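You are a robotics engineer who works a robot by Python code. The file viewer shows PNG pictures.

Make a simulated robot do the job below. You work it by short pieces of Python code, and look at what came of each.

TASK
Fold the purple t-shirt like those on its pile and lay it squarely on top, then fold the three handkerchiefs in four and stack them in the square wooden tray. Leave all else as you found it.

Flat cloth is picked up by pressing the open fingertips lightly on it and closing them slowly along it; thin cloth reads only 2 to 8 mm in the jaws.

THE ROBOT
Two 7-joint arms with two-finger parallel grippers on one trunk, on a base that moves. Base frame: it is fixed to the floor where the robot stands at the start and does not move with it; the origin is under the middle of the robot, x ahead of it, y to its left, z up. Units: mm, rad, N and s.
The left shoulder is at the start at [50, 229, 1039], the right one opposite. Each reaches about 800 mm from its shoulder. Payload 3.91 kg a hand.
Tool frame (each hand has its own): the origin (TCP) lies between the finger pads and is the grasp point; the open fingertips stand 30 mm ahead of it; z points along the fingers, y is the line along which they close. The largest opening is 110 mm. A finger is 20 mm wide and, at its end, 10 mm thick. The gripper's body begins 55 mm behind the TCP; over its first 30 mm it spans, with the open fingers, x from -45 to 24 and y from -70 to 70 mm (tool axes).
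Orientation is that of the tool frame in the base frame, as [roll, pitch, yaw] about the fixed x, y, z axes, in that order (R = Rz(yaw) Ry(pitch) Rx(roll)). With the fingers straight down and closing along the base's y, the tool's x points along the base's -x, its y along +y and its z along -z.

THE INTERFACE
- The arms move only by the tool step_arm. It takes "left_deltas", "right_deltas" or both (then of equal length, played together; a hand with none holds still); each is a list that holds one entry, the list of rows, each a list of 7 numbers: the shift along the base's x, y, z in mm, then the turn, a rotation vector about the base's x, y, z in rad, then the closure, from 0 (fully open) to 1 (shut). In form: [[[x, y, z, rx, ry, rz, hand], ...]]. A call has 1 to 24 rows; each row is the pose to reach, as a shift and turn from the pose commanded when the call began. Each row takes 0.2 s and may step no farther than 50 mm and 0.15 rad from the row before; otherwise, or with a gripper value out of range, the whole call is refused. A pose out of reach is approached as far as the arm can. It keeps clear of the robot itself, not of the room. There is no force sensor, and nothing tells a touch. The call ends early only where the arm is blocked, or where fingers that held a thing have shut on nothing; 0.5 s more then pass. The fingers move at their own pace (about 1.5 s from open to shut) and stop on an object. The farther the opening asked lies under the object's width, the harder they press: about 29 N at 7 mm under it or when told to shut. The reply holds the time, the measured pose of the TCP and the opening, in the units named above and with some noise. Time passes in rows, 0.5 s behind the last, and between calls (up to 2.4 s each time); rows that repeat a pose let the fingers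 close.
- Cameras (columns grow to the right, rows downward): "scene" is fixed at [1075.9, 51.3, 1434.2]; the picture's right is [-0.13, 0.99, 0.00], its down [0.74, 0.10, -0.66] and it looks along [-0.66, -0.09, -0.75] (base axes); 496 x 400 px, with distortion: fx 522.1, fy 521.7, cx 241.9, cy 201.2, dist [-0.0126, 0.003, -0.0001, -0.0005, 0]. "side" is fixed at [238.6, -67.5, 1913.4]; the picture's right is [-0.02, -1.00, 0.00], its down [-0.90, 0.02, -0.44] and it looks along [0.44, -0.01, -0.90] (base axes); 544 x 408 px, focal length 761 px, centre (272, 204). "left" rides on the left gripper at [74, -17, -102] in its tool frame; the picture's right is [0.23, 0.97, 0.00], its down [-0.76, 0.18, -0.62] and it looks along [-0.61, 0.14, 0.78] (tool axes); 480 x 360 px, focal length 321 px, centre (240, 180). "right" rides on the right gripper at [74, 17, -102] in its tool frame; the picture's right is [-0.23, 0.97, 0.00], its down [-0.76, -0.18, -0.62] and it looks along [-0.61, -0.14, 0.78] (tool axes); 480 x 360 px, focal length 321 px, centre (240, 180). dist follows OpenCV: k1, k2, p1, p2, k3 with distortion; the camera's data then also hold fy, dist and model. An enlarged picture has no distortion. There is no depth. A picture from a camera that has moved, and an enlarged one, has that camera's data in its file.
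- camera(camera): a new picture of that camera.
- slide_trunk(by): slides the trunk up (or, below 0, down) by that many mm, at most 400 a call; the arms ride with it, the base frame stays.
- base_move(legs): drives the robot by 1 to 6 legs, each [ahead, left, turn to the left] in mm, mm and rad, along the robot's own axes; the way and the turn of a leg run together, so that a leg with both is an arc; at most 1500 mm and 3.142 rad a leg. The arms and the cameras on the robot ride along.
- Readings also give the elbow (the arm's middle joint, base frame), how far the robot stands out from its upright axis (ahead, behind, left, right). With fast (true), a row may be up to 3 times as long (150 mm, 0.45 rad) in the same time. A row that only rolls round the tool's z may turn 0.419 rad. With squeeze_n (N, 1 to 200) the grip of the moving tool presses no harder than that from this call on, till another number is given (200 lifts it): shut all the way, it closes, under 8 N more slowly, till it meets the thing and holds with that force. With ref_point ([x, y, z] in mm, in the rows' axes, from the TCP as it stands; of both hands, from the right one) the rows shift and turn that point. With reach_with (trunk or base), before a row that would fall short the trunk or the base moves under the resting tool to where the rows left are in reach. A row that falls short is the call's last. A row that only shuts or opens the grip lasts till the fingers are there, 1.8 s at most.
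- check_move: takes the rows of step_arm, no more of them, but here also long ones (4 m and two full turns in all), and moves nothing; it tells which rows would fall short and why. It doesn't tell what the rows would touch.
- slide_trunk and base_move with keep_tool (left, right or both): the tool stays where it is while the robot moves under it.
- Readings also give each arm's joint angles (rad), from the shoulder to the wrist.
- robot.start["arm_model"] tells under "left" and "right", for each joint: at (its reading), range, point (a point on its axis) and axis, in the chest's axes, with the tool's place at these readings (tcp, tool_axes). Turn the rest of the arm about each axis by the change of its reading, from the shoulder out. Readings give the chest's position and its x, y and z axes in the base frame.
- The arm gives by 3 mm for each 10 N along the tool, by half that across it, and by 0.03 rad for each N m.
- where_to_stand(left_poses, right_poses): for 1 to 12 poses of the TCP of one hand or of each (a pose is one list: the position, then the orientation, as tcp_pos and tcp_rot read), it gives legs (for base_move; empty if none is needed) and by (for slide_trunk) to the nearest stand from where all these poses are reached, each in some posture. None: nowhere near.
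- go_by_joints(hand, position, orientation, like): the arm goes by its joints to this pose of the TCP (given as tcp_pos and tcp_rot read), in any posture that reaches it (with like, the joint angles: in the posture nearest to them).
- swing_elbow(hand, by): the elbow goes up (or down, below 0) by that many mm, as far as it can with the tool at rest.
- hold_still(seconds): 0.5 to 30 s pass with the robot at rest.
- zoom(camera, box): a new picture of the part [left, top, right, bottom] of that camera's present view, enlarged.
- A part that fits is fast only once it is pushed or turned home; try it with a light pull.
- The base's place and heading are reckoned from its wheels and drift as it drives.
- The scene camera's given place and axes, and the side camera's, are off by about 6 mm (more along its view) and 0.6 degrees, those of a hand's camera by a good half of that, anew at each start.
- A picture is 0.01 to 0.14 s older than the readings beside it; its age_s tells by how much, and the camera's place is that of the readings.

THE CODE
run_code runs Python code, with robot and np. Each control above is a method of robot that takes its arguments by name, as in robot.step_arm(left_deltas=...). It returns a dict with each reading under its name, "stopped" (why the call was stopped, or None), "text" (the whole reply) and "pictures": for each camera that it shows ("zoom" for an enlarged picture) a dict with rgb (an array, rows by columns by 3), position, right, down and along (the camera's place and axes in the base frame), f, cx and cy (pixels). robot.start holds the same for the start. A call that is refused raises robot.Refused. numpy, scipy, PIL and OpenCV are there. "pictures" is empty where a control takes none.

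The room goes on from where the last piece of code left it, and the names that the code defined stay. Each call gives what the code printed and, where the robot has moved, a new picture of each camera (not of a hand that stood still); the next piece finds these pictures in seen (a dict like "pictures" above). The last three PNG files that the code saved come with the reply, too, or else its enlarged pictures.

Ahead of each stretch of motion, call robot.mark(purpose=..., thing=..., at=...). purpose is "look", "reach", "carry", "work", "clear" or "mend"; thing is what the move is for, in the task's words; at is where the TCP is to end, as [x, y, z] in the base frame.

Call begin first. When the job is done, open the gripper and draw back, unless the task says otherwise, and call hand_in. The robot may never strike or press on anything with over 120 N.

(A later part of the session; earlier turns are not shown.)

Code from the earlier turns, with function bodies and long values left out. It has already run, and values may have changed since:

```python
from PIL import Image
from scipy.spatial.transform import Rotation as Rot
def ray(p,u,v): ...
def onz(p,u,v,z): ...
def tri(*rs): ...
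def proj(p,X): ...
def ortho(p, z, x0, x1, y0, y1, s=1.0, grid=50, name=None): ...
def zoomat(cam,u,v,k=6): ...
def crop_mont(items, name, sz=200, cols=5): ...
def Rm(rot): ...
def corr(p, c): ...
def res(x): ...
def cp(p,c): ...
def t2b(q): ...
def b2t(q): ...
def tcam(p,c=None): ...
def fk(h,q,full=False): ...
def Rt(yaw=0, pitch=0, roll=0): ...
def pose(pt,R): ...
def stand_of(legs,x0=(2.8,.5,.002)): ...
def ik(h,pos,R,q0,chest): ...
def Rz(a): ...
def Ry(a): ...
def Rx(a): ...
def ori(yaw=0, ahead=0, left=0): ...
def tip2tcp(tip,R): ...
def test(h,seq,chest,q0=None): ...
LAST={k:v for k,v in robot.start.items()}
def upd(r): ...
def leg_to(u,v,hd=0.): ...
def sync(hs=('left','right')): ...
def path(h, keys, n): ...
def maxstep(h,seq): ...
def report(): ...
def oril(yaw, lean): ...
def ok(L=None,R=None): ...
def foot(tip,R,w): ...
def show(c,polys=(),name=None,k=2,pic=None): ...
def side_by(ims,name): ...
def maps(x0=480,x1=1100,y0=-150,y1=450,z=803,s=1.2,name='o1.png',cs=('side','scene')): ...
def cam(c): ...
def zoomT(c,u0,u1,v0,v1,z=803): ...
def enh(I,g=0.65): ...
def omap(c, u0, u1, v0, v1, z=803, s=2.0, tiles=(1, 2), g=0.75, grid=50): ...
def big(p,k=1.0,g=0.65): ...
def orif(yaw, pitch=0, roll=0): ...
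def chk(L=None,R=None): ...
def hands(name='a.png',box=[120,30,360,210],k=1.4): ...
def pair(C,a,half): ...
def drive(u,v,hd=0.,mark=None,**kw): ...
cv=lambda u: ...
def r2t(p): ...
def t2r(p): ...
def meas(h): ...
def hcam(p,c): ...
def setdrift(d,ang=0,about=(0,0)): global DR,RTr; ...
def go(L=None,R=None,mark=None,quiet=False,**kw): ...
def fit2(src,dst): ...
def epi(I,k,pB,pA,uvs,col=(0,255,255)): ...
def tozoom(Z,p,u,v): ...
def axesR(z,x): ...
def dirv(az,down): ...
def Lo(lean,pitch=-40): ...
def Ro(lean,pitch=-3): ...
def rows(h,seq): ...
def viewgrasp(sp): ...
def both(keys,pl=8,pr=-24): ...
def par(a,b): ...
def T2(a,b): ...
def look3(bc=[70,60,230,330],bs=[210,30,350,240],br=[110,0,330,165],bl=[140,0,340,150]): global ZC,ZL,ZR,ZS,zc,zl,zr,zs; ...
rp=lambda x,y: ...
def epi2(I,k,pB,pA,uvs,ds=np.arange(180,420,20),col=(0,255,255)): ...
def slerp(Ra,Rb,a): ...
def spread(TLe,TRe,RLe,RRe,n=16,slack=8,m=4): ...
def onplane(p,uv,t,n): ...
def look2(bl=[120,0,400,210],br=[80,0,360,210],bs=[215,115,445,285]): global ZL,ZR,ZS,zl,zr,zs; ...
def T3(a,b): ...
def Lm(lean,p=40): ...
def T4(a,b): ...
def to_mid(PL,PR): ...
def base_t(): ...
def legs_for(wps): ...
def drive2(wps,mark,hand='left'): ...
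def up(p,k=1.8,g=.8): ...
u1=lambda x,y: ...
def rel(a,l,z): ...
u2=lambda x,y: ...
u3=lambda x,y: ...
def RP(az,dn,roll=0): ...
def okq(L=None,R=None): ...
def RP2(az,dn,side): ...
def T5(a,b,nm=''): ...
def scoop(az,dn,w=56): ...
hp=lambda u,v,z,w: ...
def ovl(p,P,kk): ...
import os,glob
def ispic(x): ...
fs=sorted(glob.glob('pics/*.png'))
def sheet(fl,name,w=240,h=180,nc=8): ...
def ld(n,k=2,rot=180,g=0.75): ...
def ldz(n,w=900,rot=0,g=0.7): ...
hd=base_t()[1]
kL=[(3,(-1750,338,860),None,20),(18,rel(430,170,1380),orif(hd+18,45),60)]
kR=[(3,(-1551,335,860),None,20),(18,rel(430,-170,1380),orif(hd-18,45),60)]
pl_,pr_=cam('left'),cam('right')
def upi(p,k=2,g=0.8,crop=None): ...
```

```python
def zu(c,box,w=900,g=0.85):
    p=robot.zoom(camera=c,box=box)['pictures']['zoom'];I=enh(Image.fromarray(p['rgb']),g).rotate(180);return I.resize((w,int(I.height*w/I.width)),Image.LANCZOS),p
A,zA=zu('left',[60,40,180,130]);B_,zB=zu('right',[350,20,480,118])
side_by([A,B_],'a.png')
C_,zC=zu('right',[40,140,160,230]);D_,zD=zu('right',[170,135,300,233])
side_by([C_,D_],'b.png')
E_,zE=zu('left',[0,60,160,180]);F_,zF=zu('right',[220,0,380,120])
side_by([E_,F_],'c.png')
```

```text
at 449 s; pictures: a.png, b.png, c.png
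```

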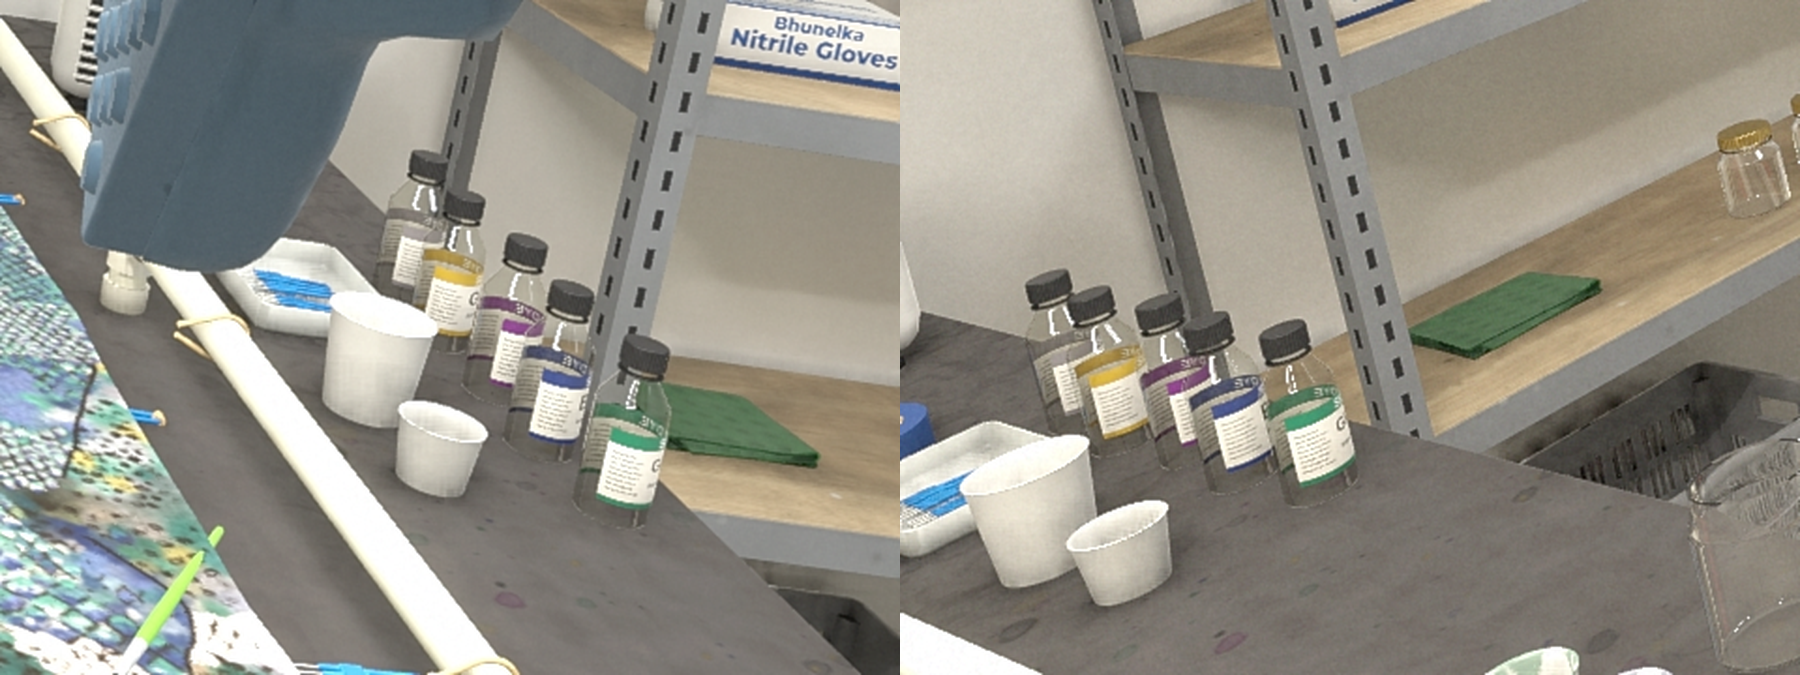

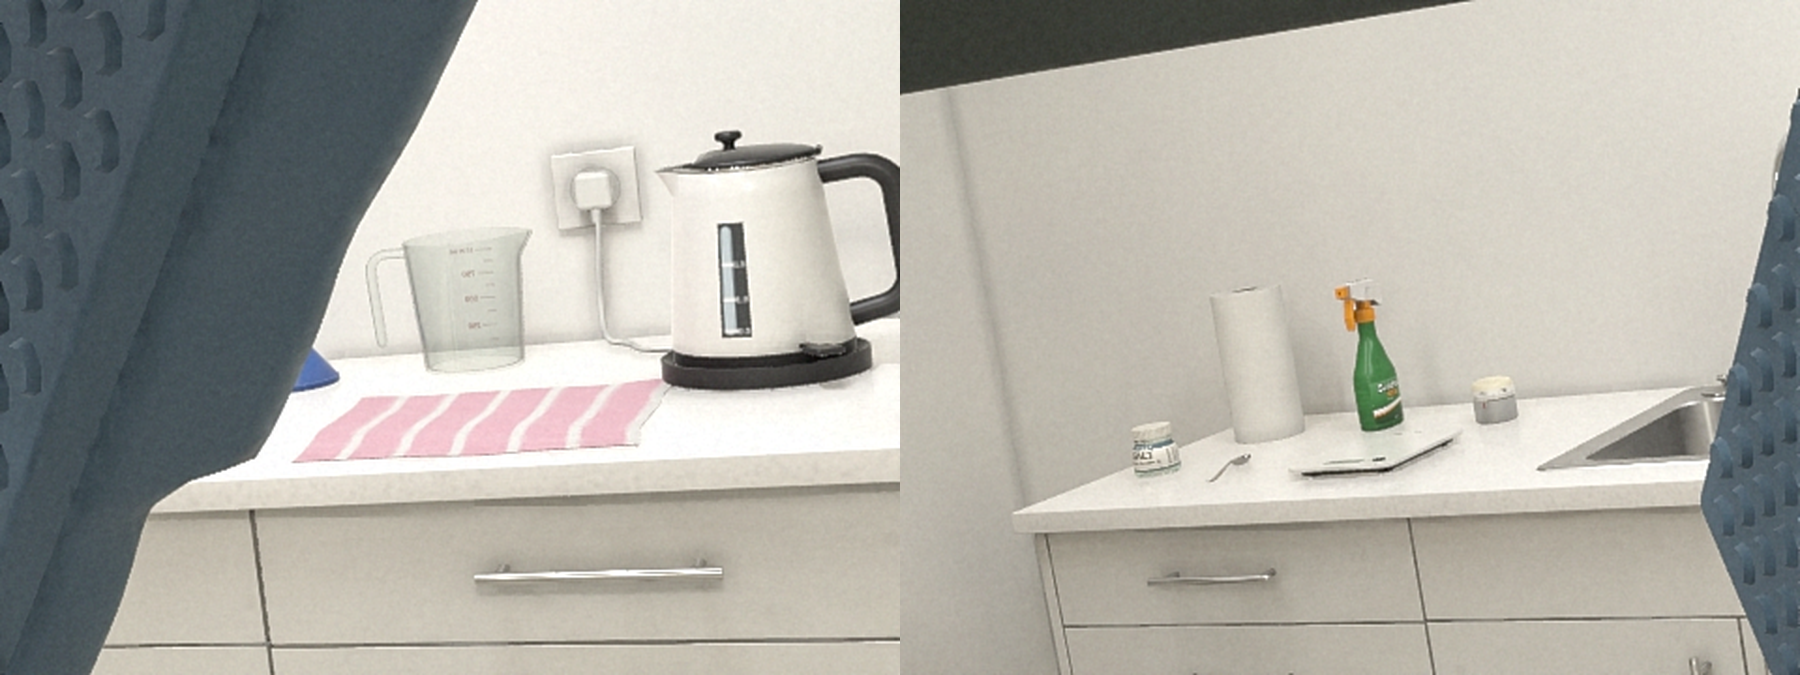

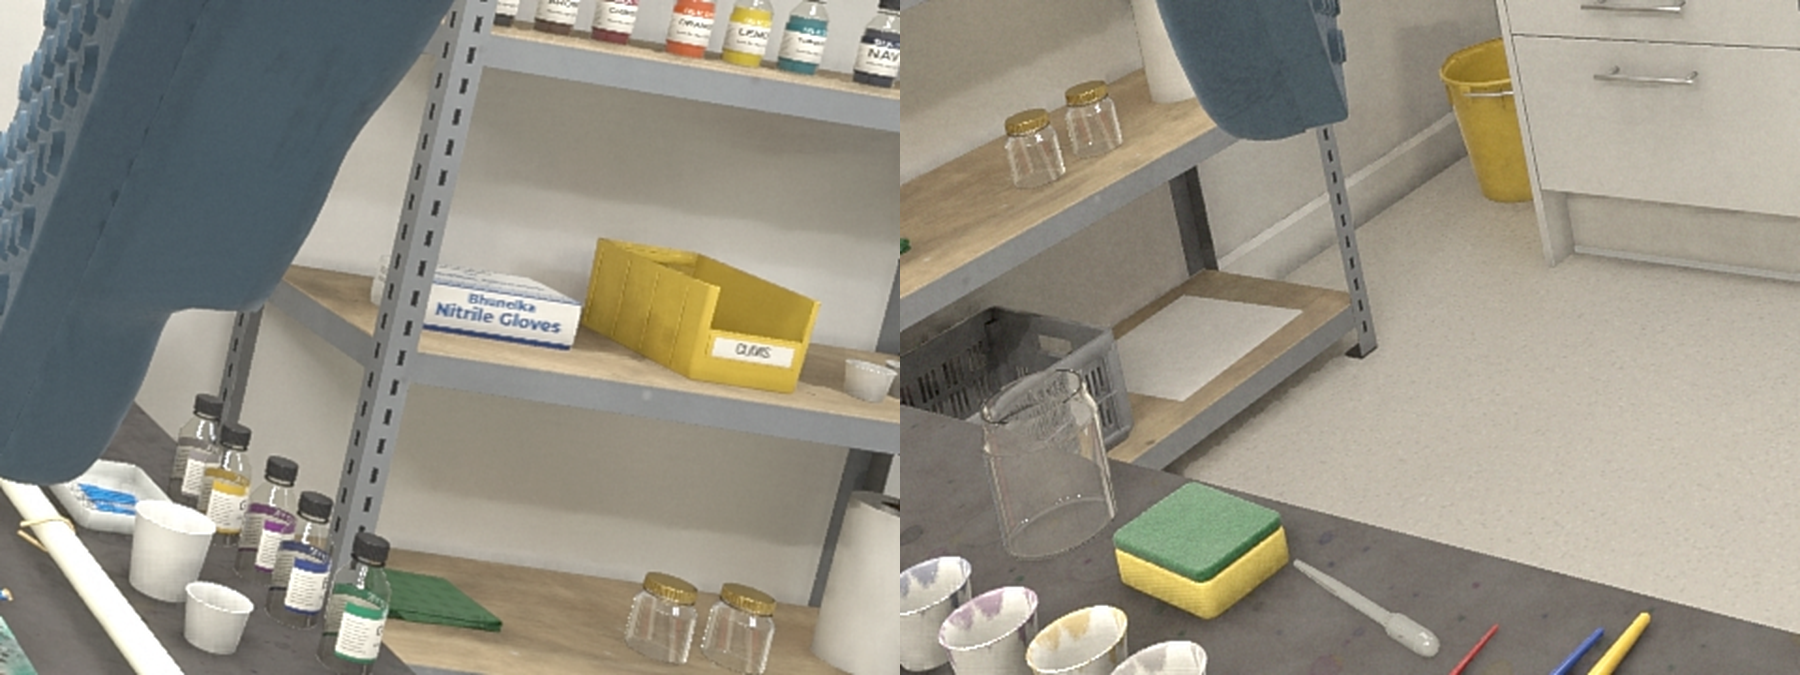

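```python
hd=base_t()[1]
kL=[(6,rel(430,170,1330),orif(hd+18,12),60)]
kR=[(6,rel(430,-170,1330),orif(hd-10,12),60)]
if ok(kL,kR):
    go(kL,kR,mark=('look','third handkerchief'))
    pl_,pr_=cam('left'),cam('right');ZL,ZR=hcam(pl_,'left'),hcam(pr_,'right');side_by([upi(pl_),upi(pr_)],'a.png')
```

```text
left tip [-1093.4  -466.4  1329.8] err [ 1.1 -0.  -0.2] rot err 0.3 w 60.1 q [2.606, 0.396, -1.843, 1.115, 2.185, -2.009, 1.04]
right tip [-1273.2  -755.7  1330.3] err [-0.2  0.   0.3] rot err 0.2 w 60.1 q [2.585, 0.41, -1.798, 1.121, -0.969, 2.009, -2.229]
elbows [-1200.8  -212.2  1377.8] [-1548.4  -780.   1374. ]
at 451 s; pictures: scene, right, left, side, a.png
```

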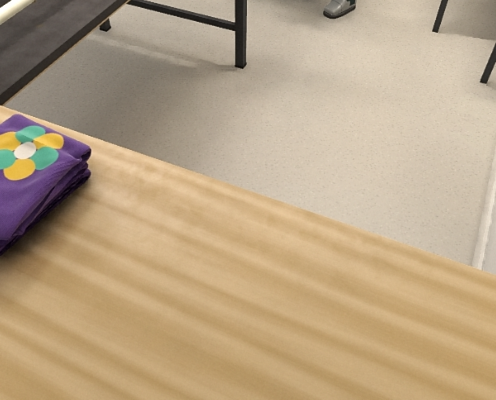

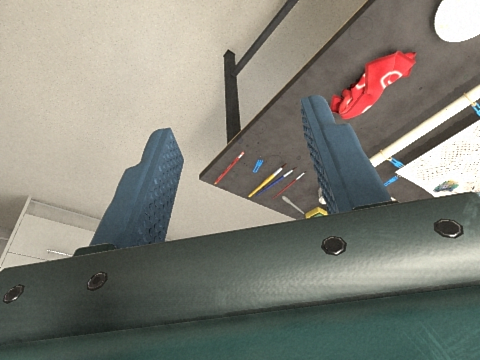

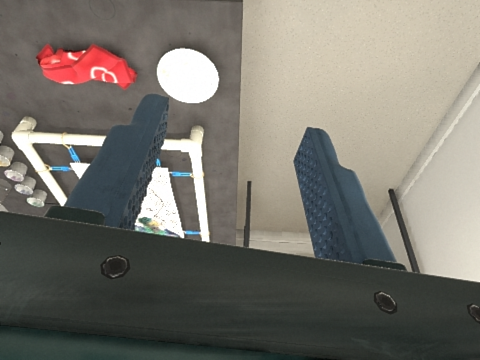

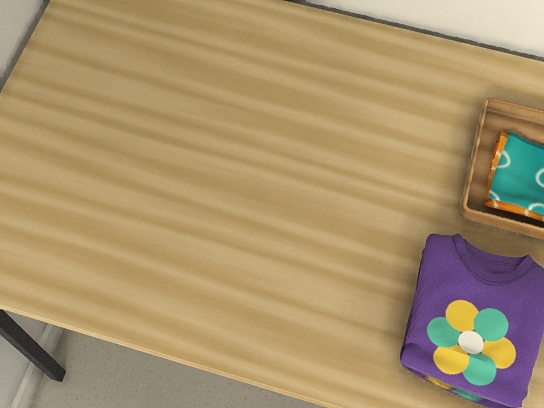

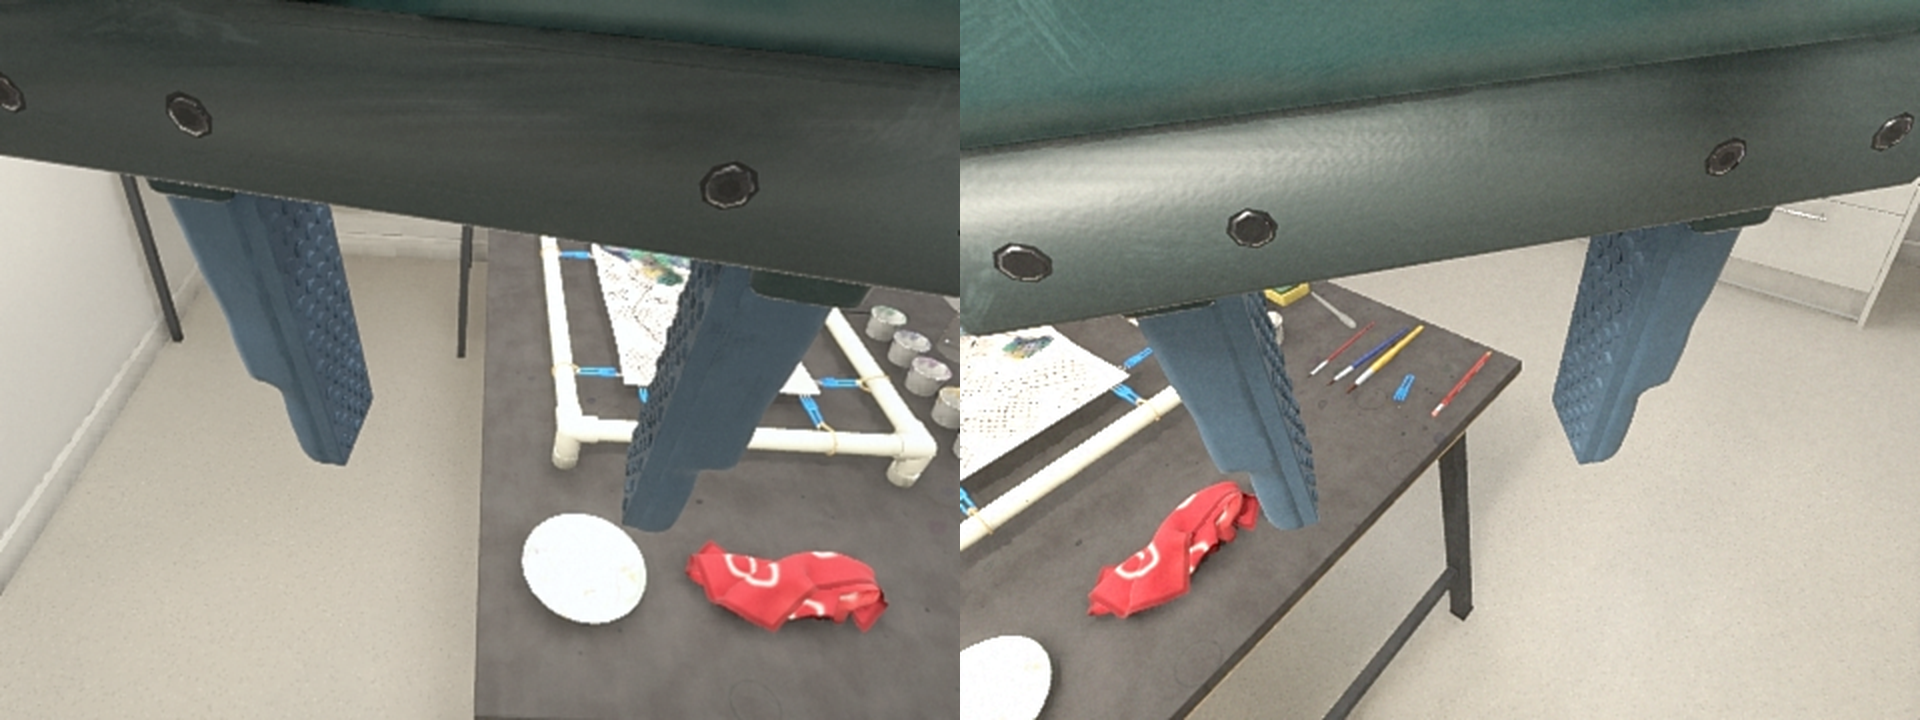

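```python
zl=robot.zoom(camera='left',box=[25,22,145,112])['pictures']['zoom'];zr=robot.zoom(camera='right',box=[315,40,435,130])['pictures']['zoom']
ZL,ZR=hcam(zl,'left'),hcam(zr,'right');print(zl['rgb'].shape)
side_by([big(zl,1.8,0.85),big(zr,1.8,0.85)],'a.png')
FL,FR=hcam(pl_,'left'),hcam(pr_,'right')
```

```text
(360, 480, 3)
at 451 s; pictures: a.png
```

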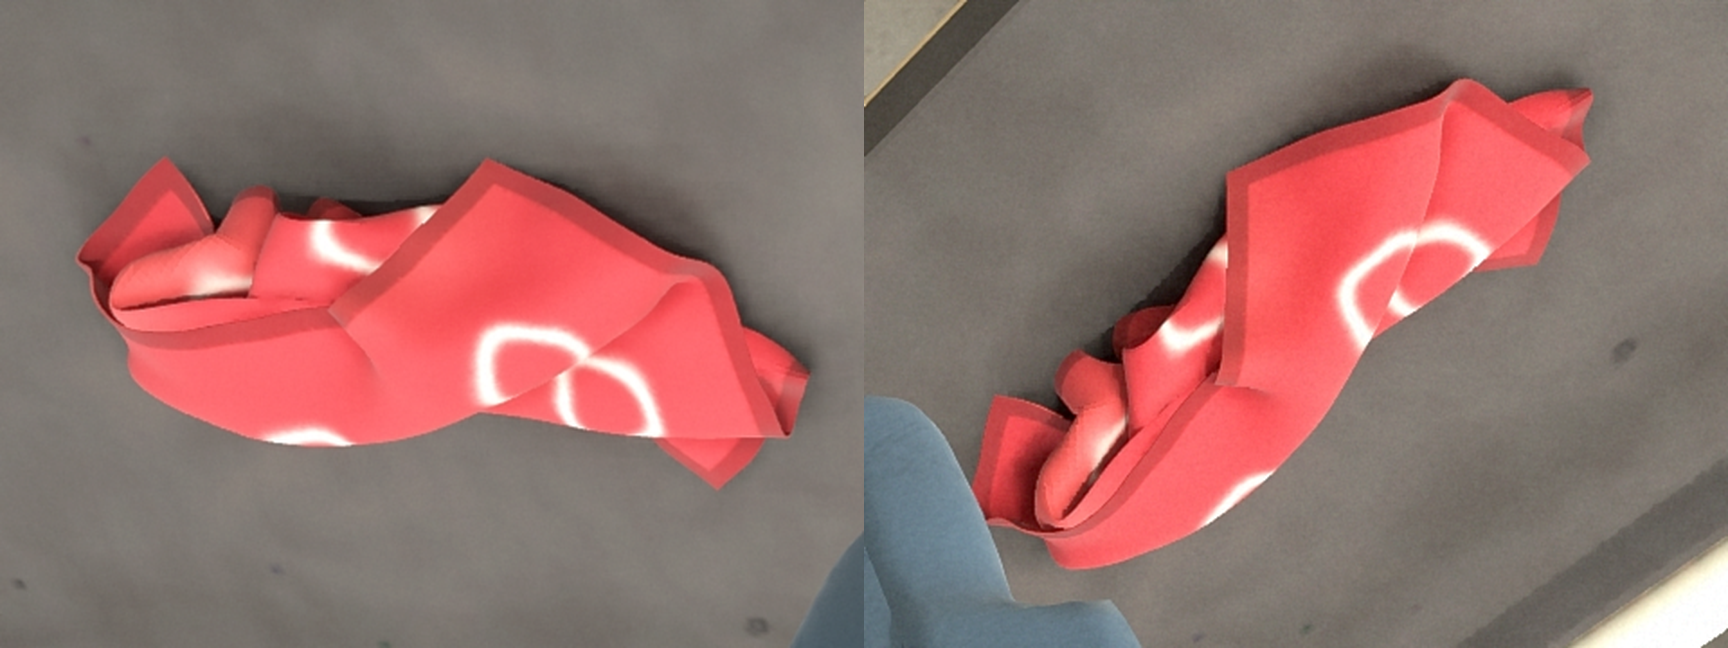

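```python
k=1.8
def T2(a,b): 
    X,e=tri(ray(ZL,a[0]/k,a[1]/k),ray(ZR,(b[0]-864)/k,b[1]/k));return X.round(1),e
pts={'A':((488,158),(1227,172)),'B':((166,156),(996,395)),'C':((718,490),(1538,264)),'D':((328,307),(1216,382)),'E':((790,436),(1590,160)),'F':((712,266),(1466,80)),'G':((78,260),(984,518)),'H':((810,373),(1591,90)),'ring':((588,358),(1417,237))}
PT={}
for n_,(a,b) in pts.items(): PT[n_]=T2(a,b)[0];print(n_,T2(a,b))
zt=PT['C'][2]-2
def ul(x,y): return (960-x)/2,(720-y)/2
def ur(x,y): return (1920-x)/2,(720-y)/2
for z in(zt,):
    print('left edge',onz(FL,*ul(475,715),z),onz(FL,*ul(488,240),z),'end edge',onz(FR,*ur(1522,360),z),onz(FR,*ur(1172,718),z))
    print('plate',[onz(FL,*ul(*p),z+8).round() for p in((522,560),(647,575),(575,514),(595,624))])
    print('frame feet',onz(FL,*ul(565,462),z),onz(FL,*ul(902,480),z))
    print('leg foot',onz(FR,*ur(1462,615),0))
```

```text
A (array([-844.5, -814.5,  781.7]), [0.5, 0.5])
B (array([-845.1, -912.7,  785.1]), [1.0, 1.0])
C (array([-728.8, -777.3,  782.7]), [0.1, 0.1])
D (array([-824.5, -852.7,  832.7]), [0.8, 0.8])
E (array([-752.4, -745.4,  785.9]), [0.1, 0.1])
F (array([-816.5, -750.9,  792.9]), [0.6, 0.6])
G (array([-820.4, -945.2,  801.1]), [0.5, 0.5])
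H (array([-778.1, -731.1,  789.7]), [0.5, 0.5])
ring (array([-798.6, -788.6,  814.2]), [0.4, 0.4])
left edge [-931.5 -487.6  780.7] [   2.2 -520.4  780.7] end edge [ -957.3 -1381.8   780.7] [-941.9 -718.   780.7]
plate [array([-765., -543.,  789.]), array([-782., -686.,  789.]), array([-698., -613.,  789.]), array([-842., -617.,  789.])]
frame feet [-606.1 -612.4  780.7] [ -625.1 -1074.4   780.7]
leg foot [ -865.4 -1311.4     0. ]
at 451 s; pictures: none, as the robot has not moved
```

```python
import linecache
names=sorted([n for n in linecache.cache if n.startswith('code')],key=lambda s:int(s[4:]))
sel=[f for f in fs if 662<=int(os.path.basename(f)[:3])<=745]
print(len(sel))
n=len(sel);m=int(np.ceil(n/3))
for i,nm in enumerate('abc'): sheet(sel[i*m:(i+1)*m],nm+'.png',w=280,h=210,nc=7)
```

```text
94
at 451 s; pictures: a.png, b.png, c.png
```

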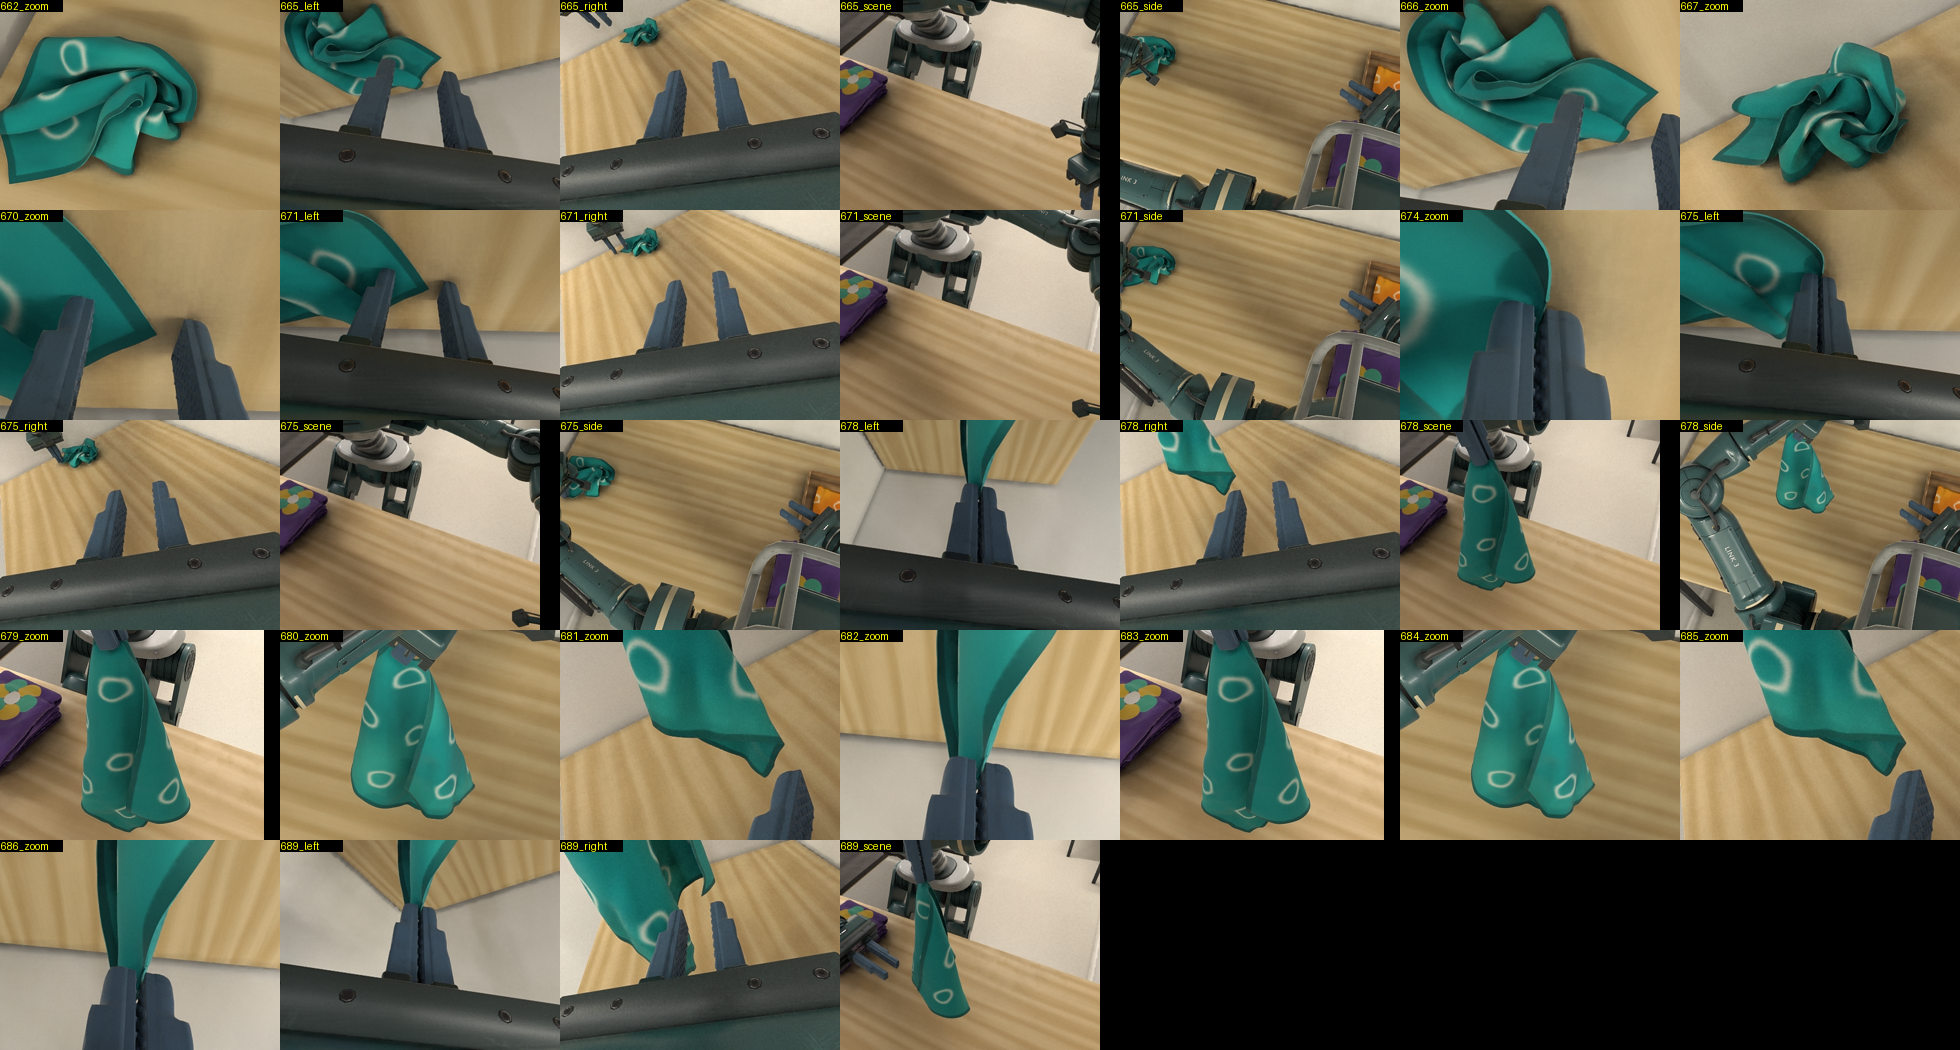

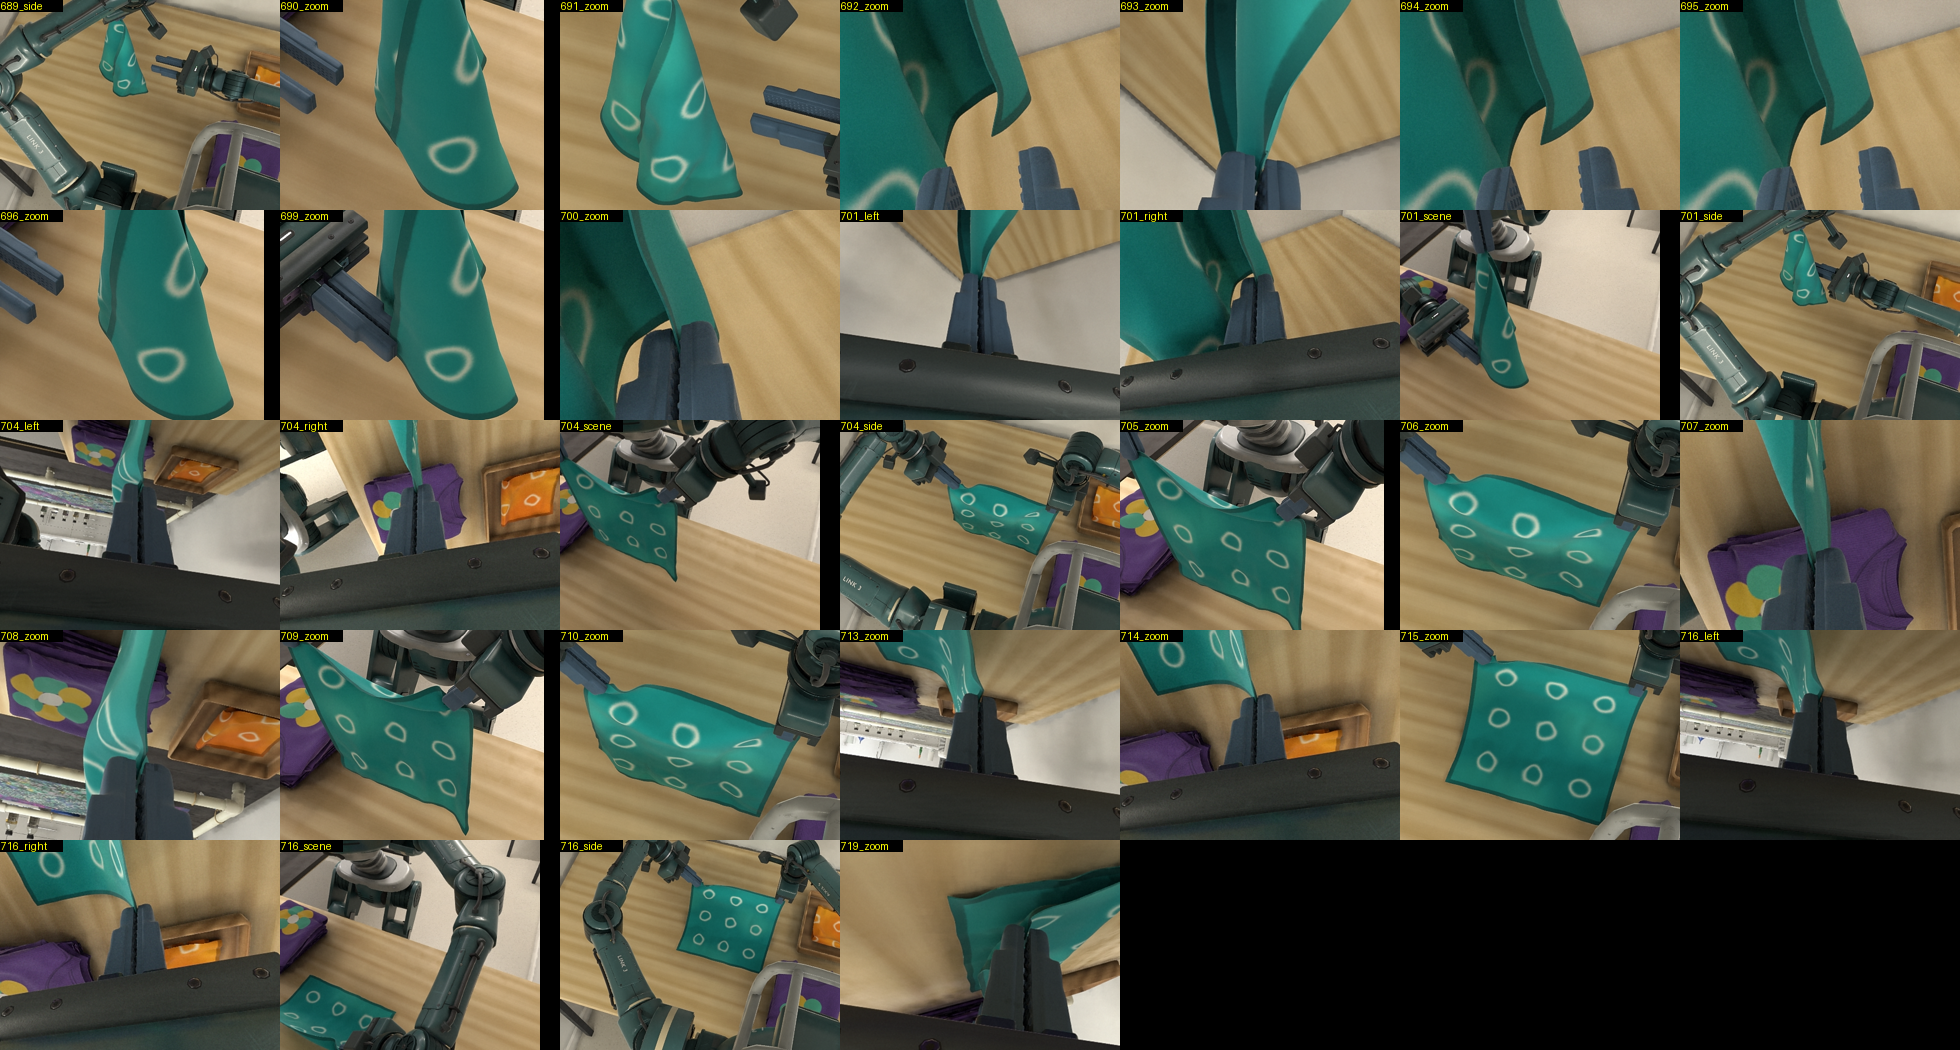

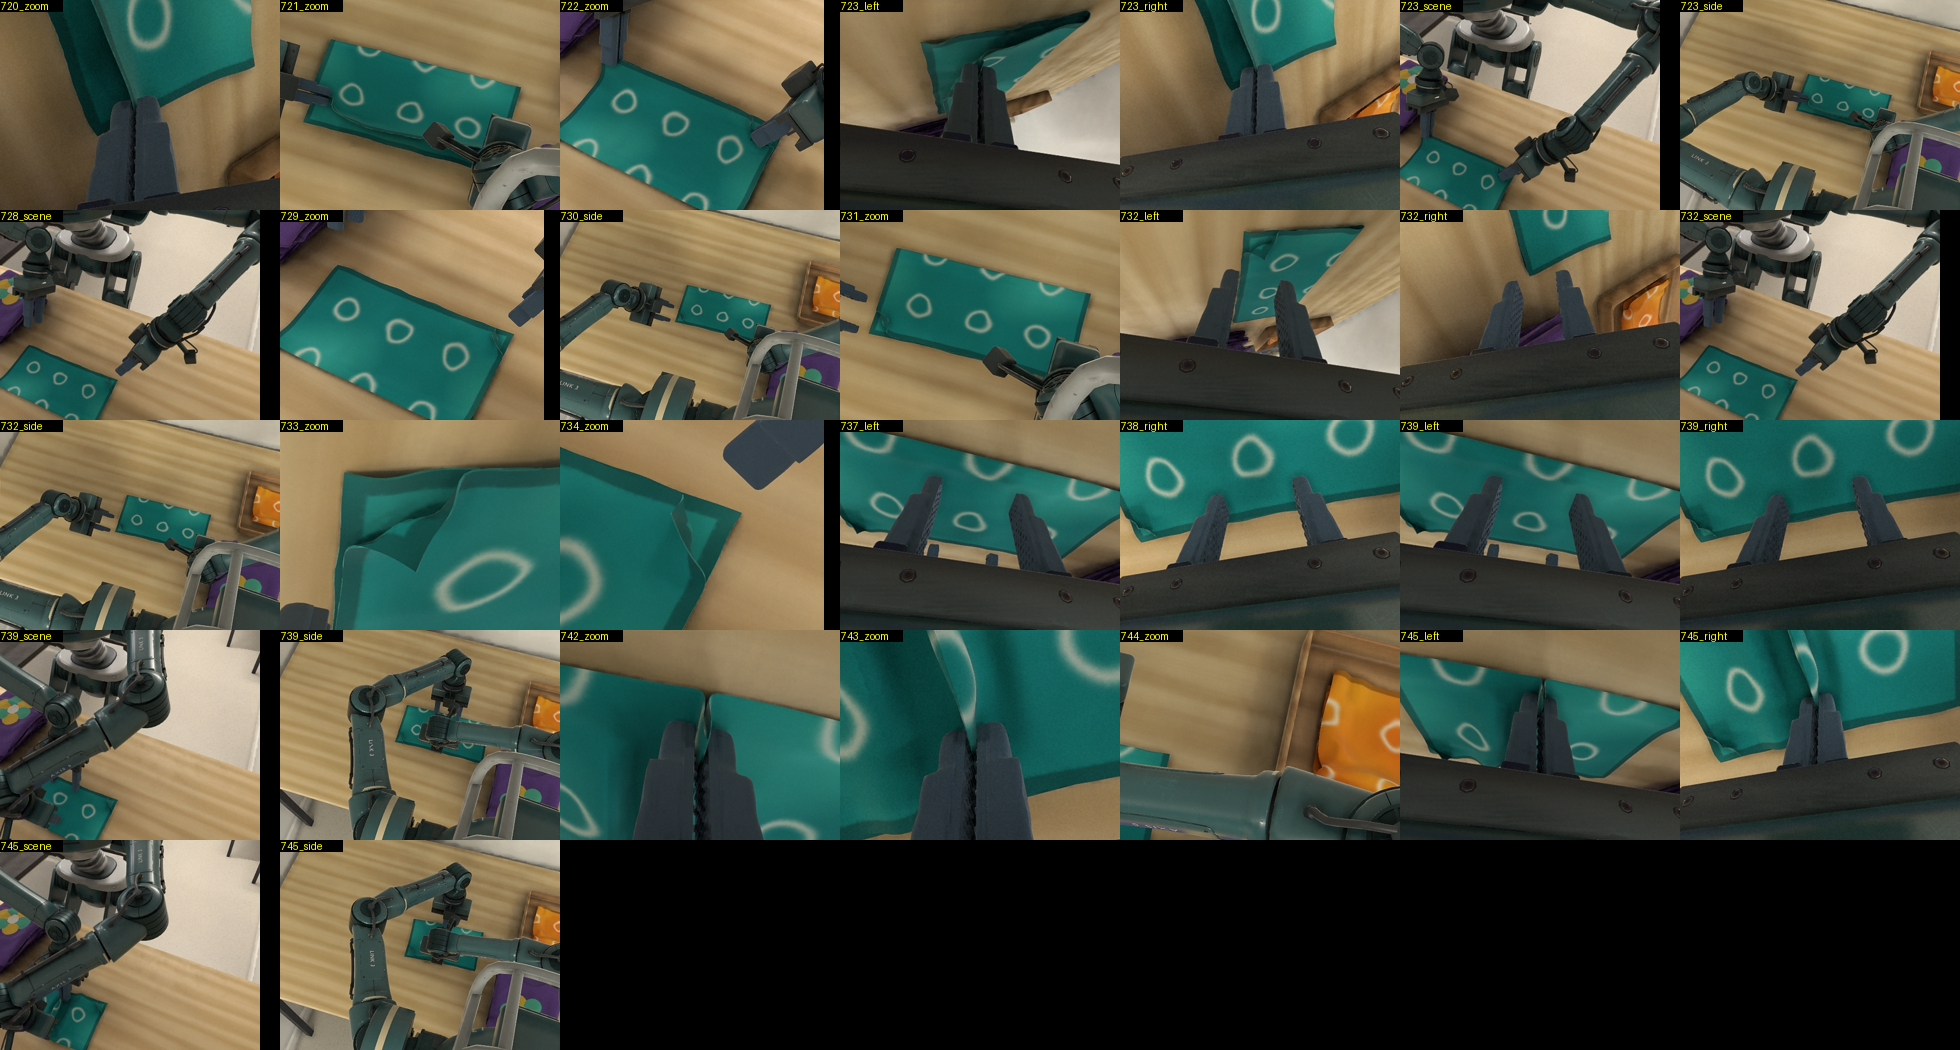

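```python
drive2([(-1300,-700,-20)],('reach','red handkerchief'))
hd=base_t()[1];B=PT['B'];A=PT['A']
kL=[(14,(-850,-880,915),orif(-90,14),34)]
RO=axesR(dirv(hd+55,24),[0,0,1])
kR=[(7,rel(410,-230,1200),orif(hd-75,0),40),(16,rel(370,-235,1010),RO,24)]
print(ok(kL,kR),np.degrees(Rot.from_matrix(RO@orif(hd-75,0).T).magnitude()))
```

```text
stand (array([-1307.4,  -684.6,     0. ]), np.float64(-19.753457053383507)) None
left tip [-844.1 -667.1 1330.4] err [0. 0. 0.] rot err 0.0 w 60.1 q [2.606, 0.394, -1.843, 1.112, 2.185, -2.011, 1.038]
right tip [-958.  -987.8 1331. ] err [0.  0.  0.3] rot err 0.0 w 60.1 q [2.585, 0.41, -1.798, 1.119, -0.969, 2.009, -2.229]
NOT OK {'left': (np.float64(60.4), 0.111), 'right': (np.float64(26.4), 0.166)} every row is in reach
False 81.05508797031598
at 454 s; pictures: scene, right, left, side
```

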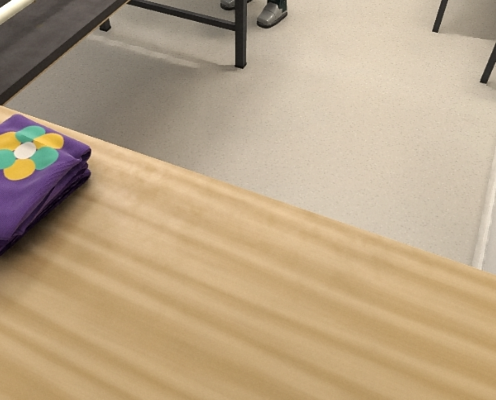

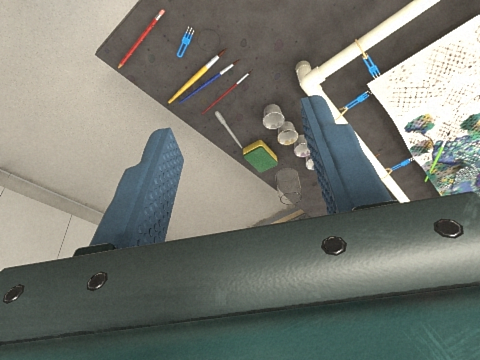

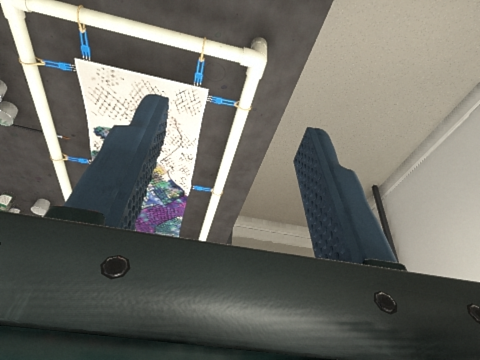

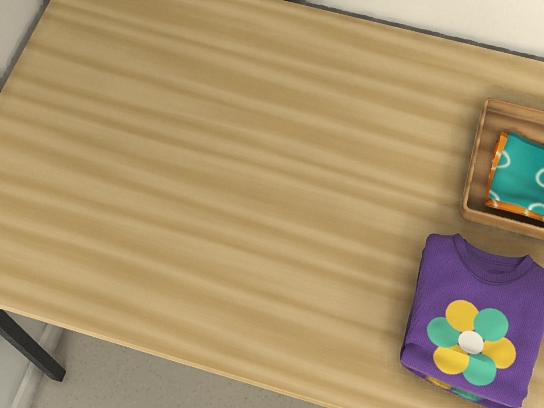

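```python
kL=[(19,(-848,-872,905),orif(-90,4),34)]
kR=[(9,rel(410,-240,1190),orif(hd-75,0),40),(19,rel(370,-235,1010),RO,24)]
if ok(kL,kR):
    go(kL,kR,mark=('reach','red handkerchief corner','left'))
    pl_,pr_=cam('left'),cam('right');FL,FR=hcam(pl_,'left'),hcam(pr_,'right');side_by([big(pl_,1.8,.9),big(pr_,1.8,.9)],'a.png')
```

```text
left tip [-847.  -873.7  904.3] err [ 1.  -1.7 -0.7] rot err 0.1 w 35.1 q [1.775, 0.138, -1.88, 1.361, 1.836, -1.278, -0.066]
right tip [-1037.5 -1032.4  1009.6] err [ 1.  -1.6 -0.4] rot err 0.3 w 23.9 q [2.19, 1.932, -2.192, 2.368, -1.054, 0.705, -0.752]
elbows [-886.  -566.5 1185. ] [-1499.9 -1174.   1063.9]
at 458 s; pictures: scene, right, left, side, a.png
```

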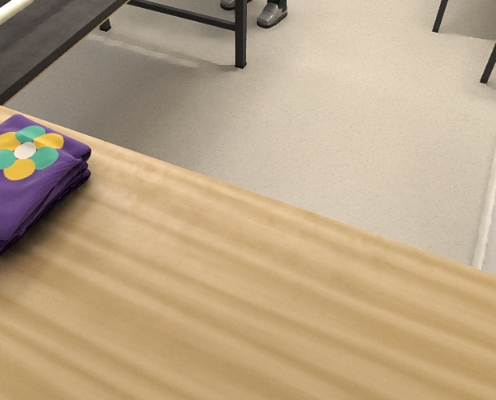

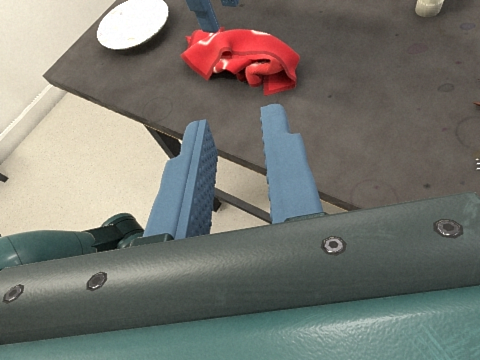

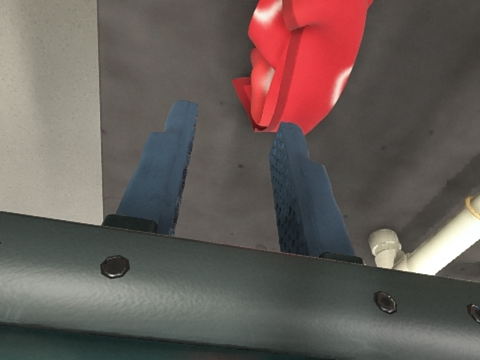

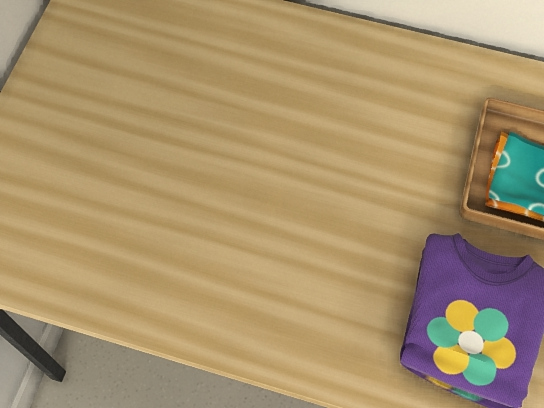

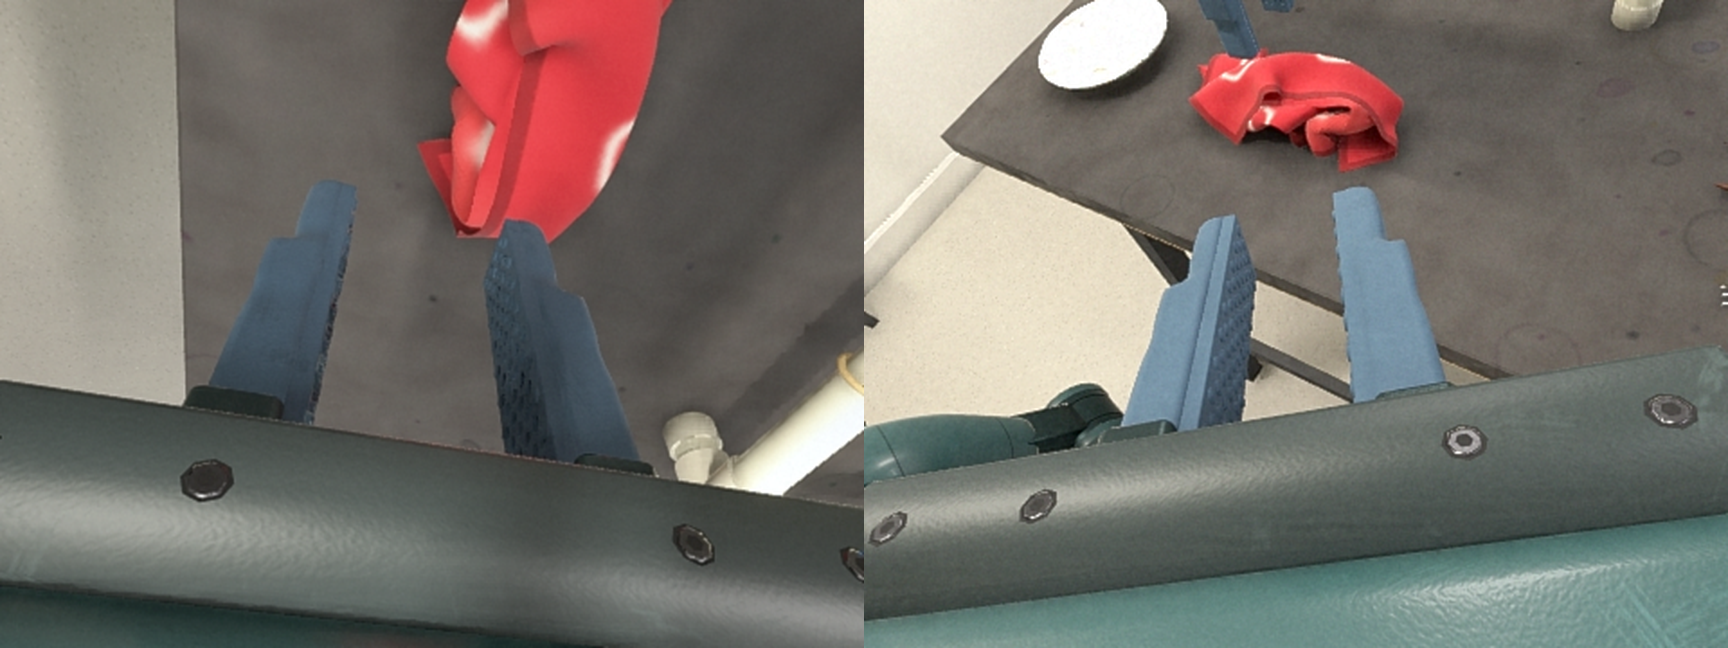

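```python
zl=robot.zoom(camera='left',box=[190,0,390,150])['pictures']['zoom'];zr=robot.zoom(camera='right',box=[172,5,308,107])['pictures']['zoom']
ZL,ZR=hcam(zl,'left'),hcam(zr,'right')
side_by([big(zl,1.8,0.8),big(zr,1.8,0.8)],'a.png')
```

```text
at 458 s; pictures: a.png
```

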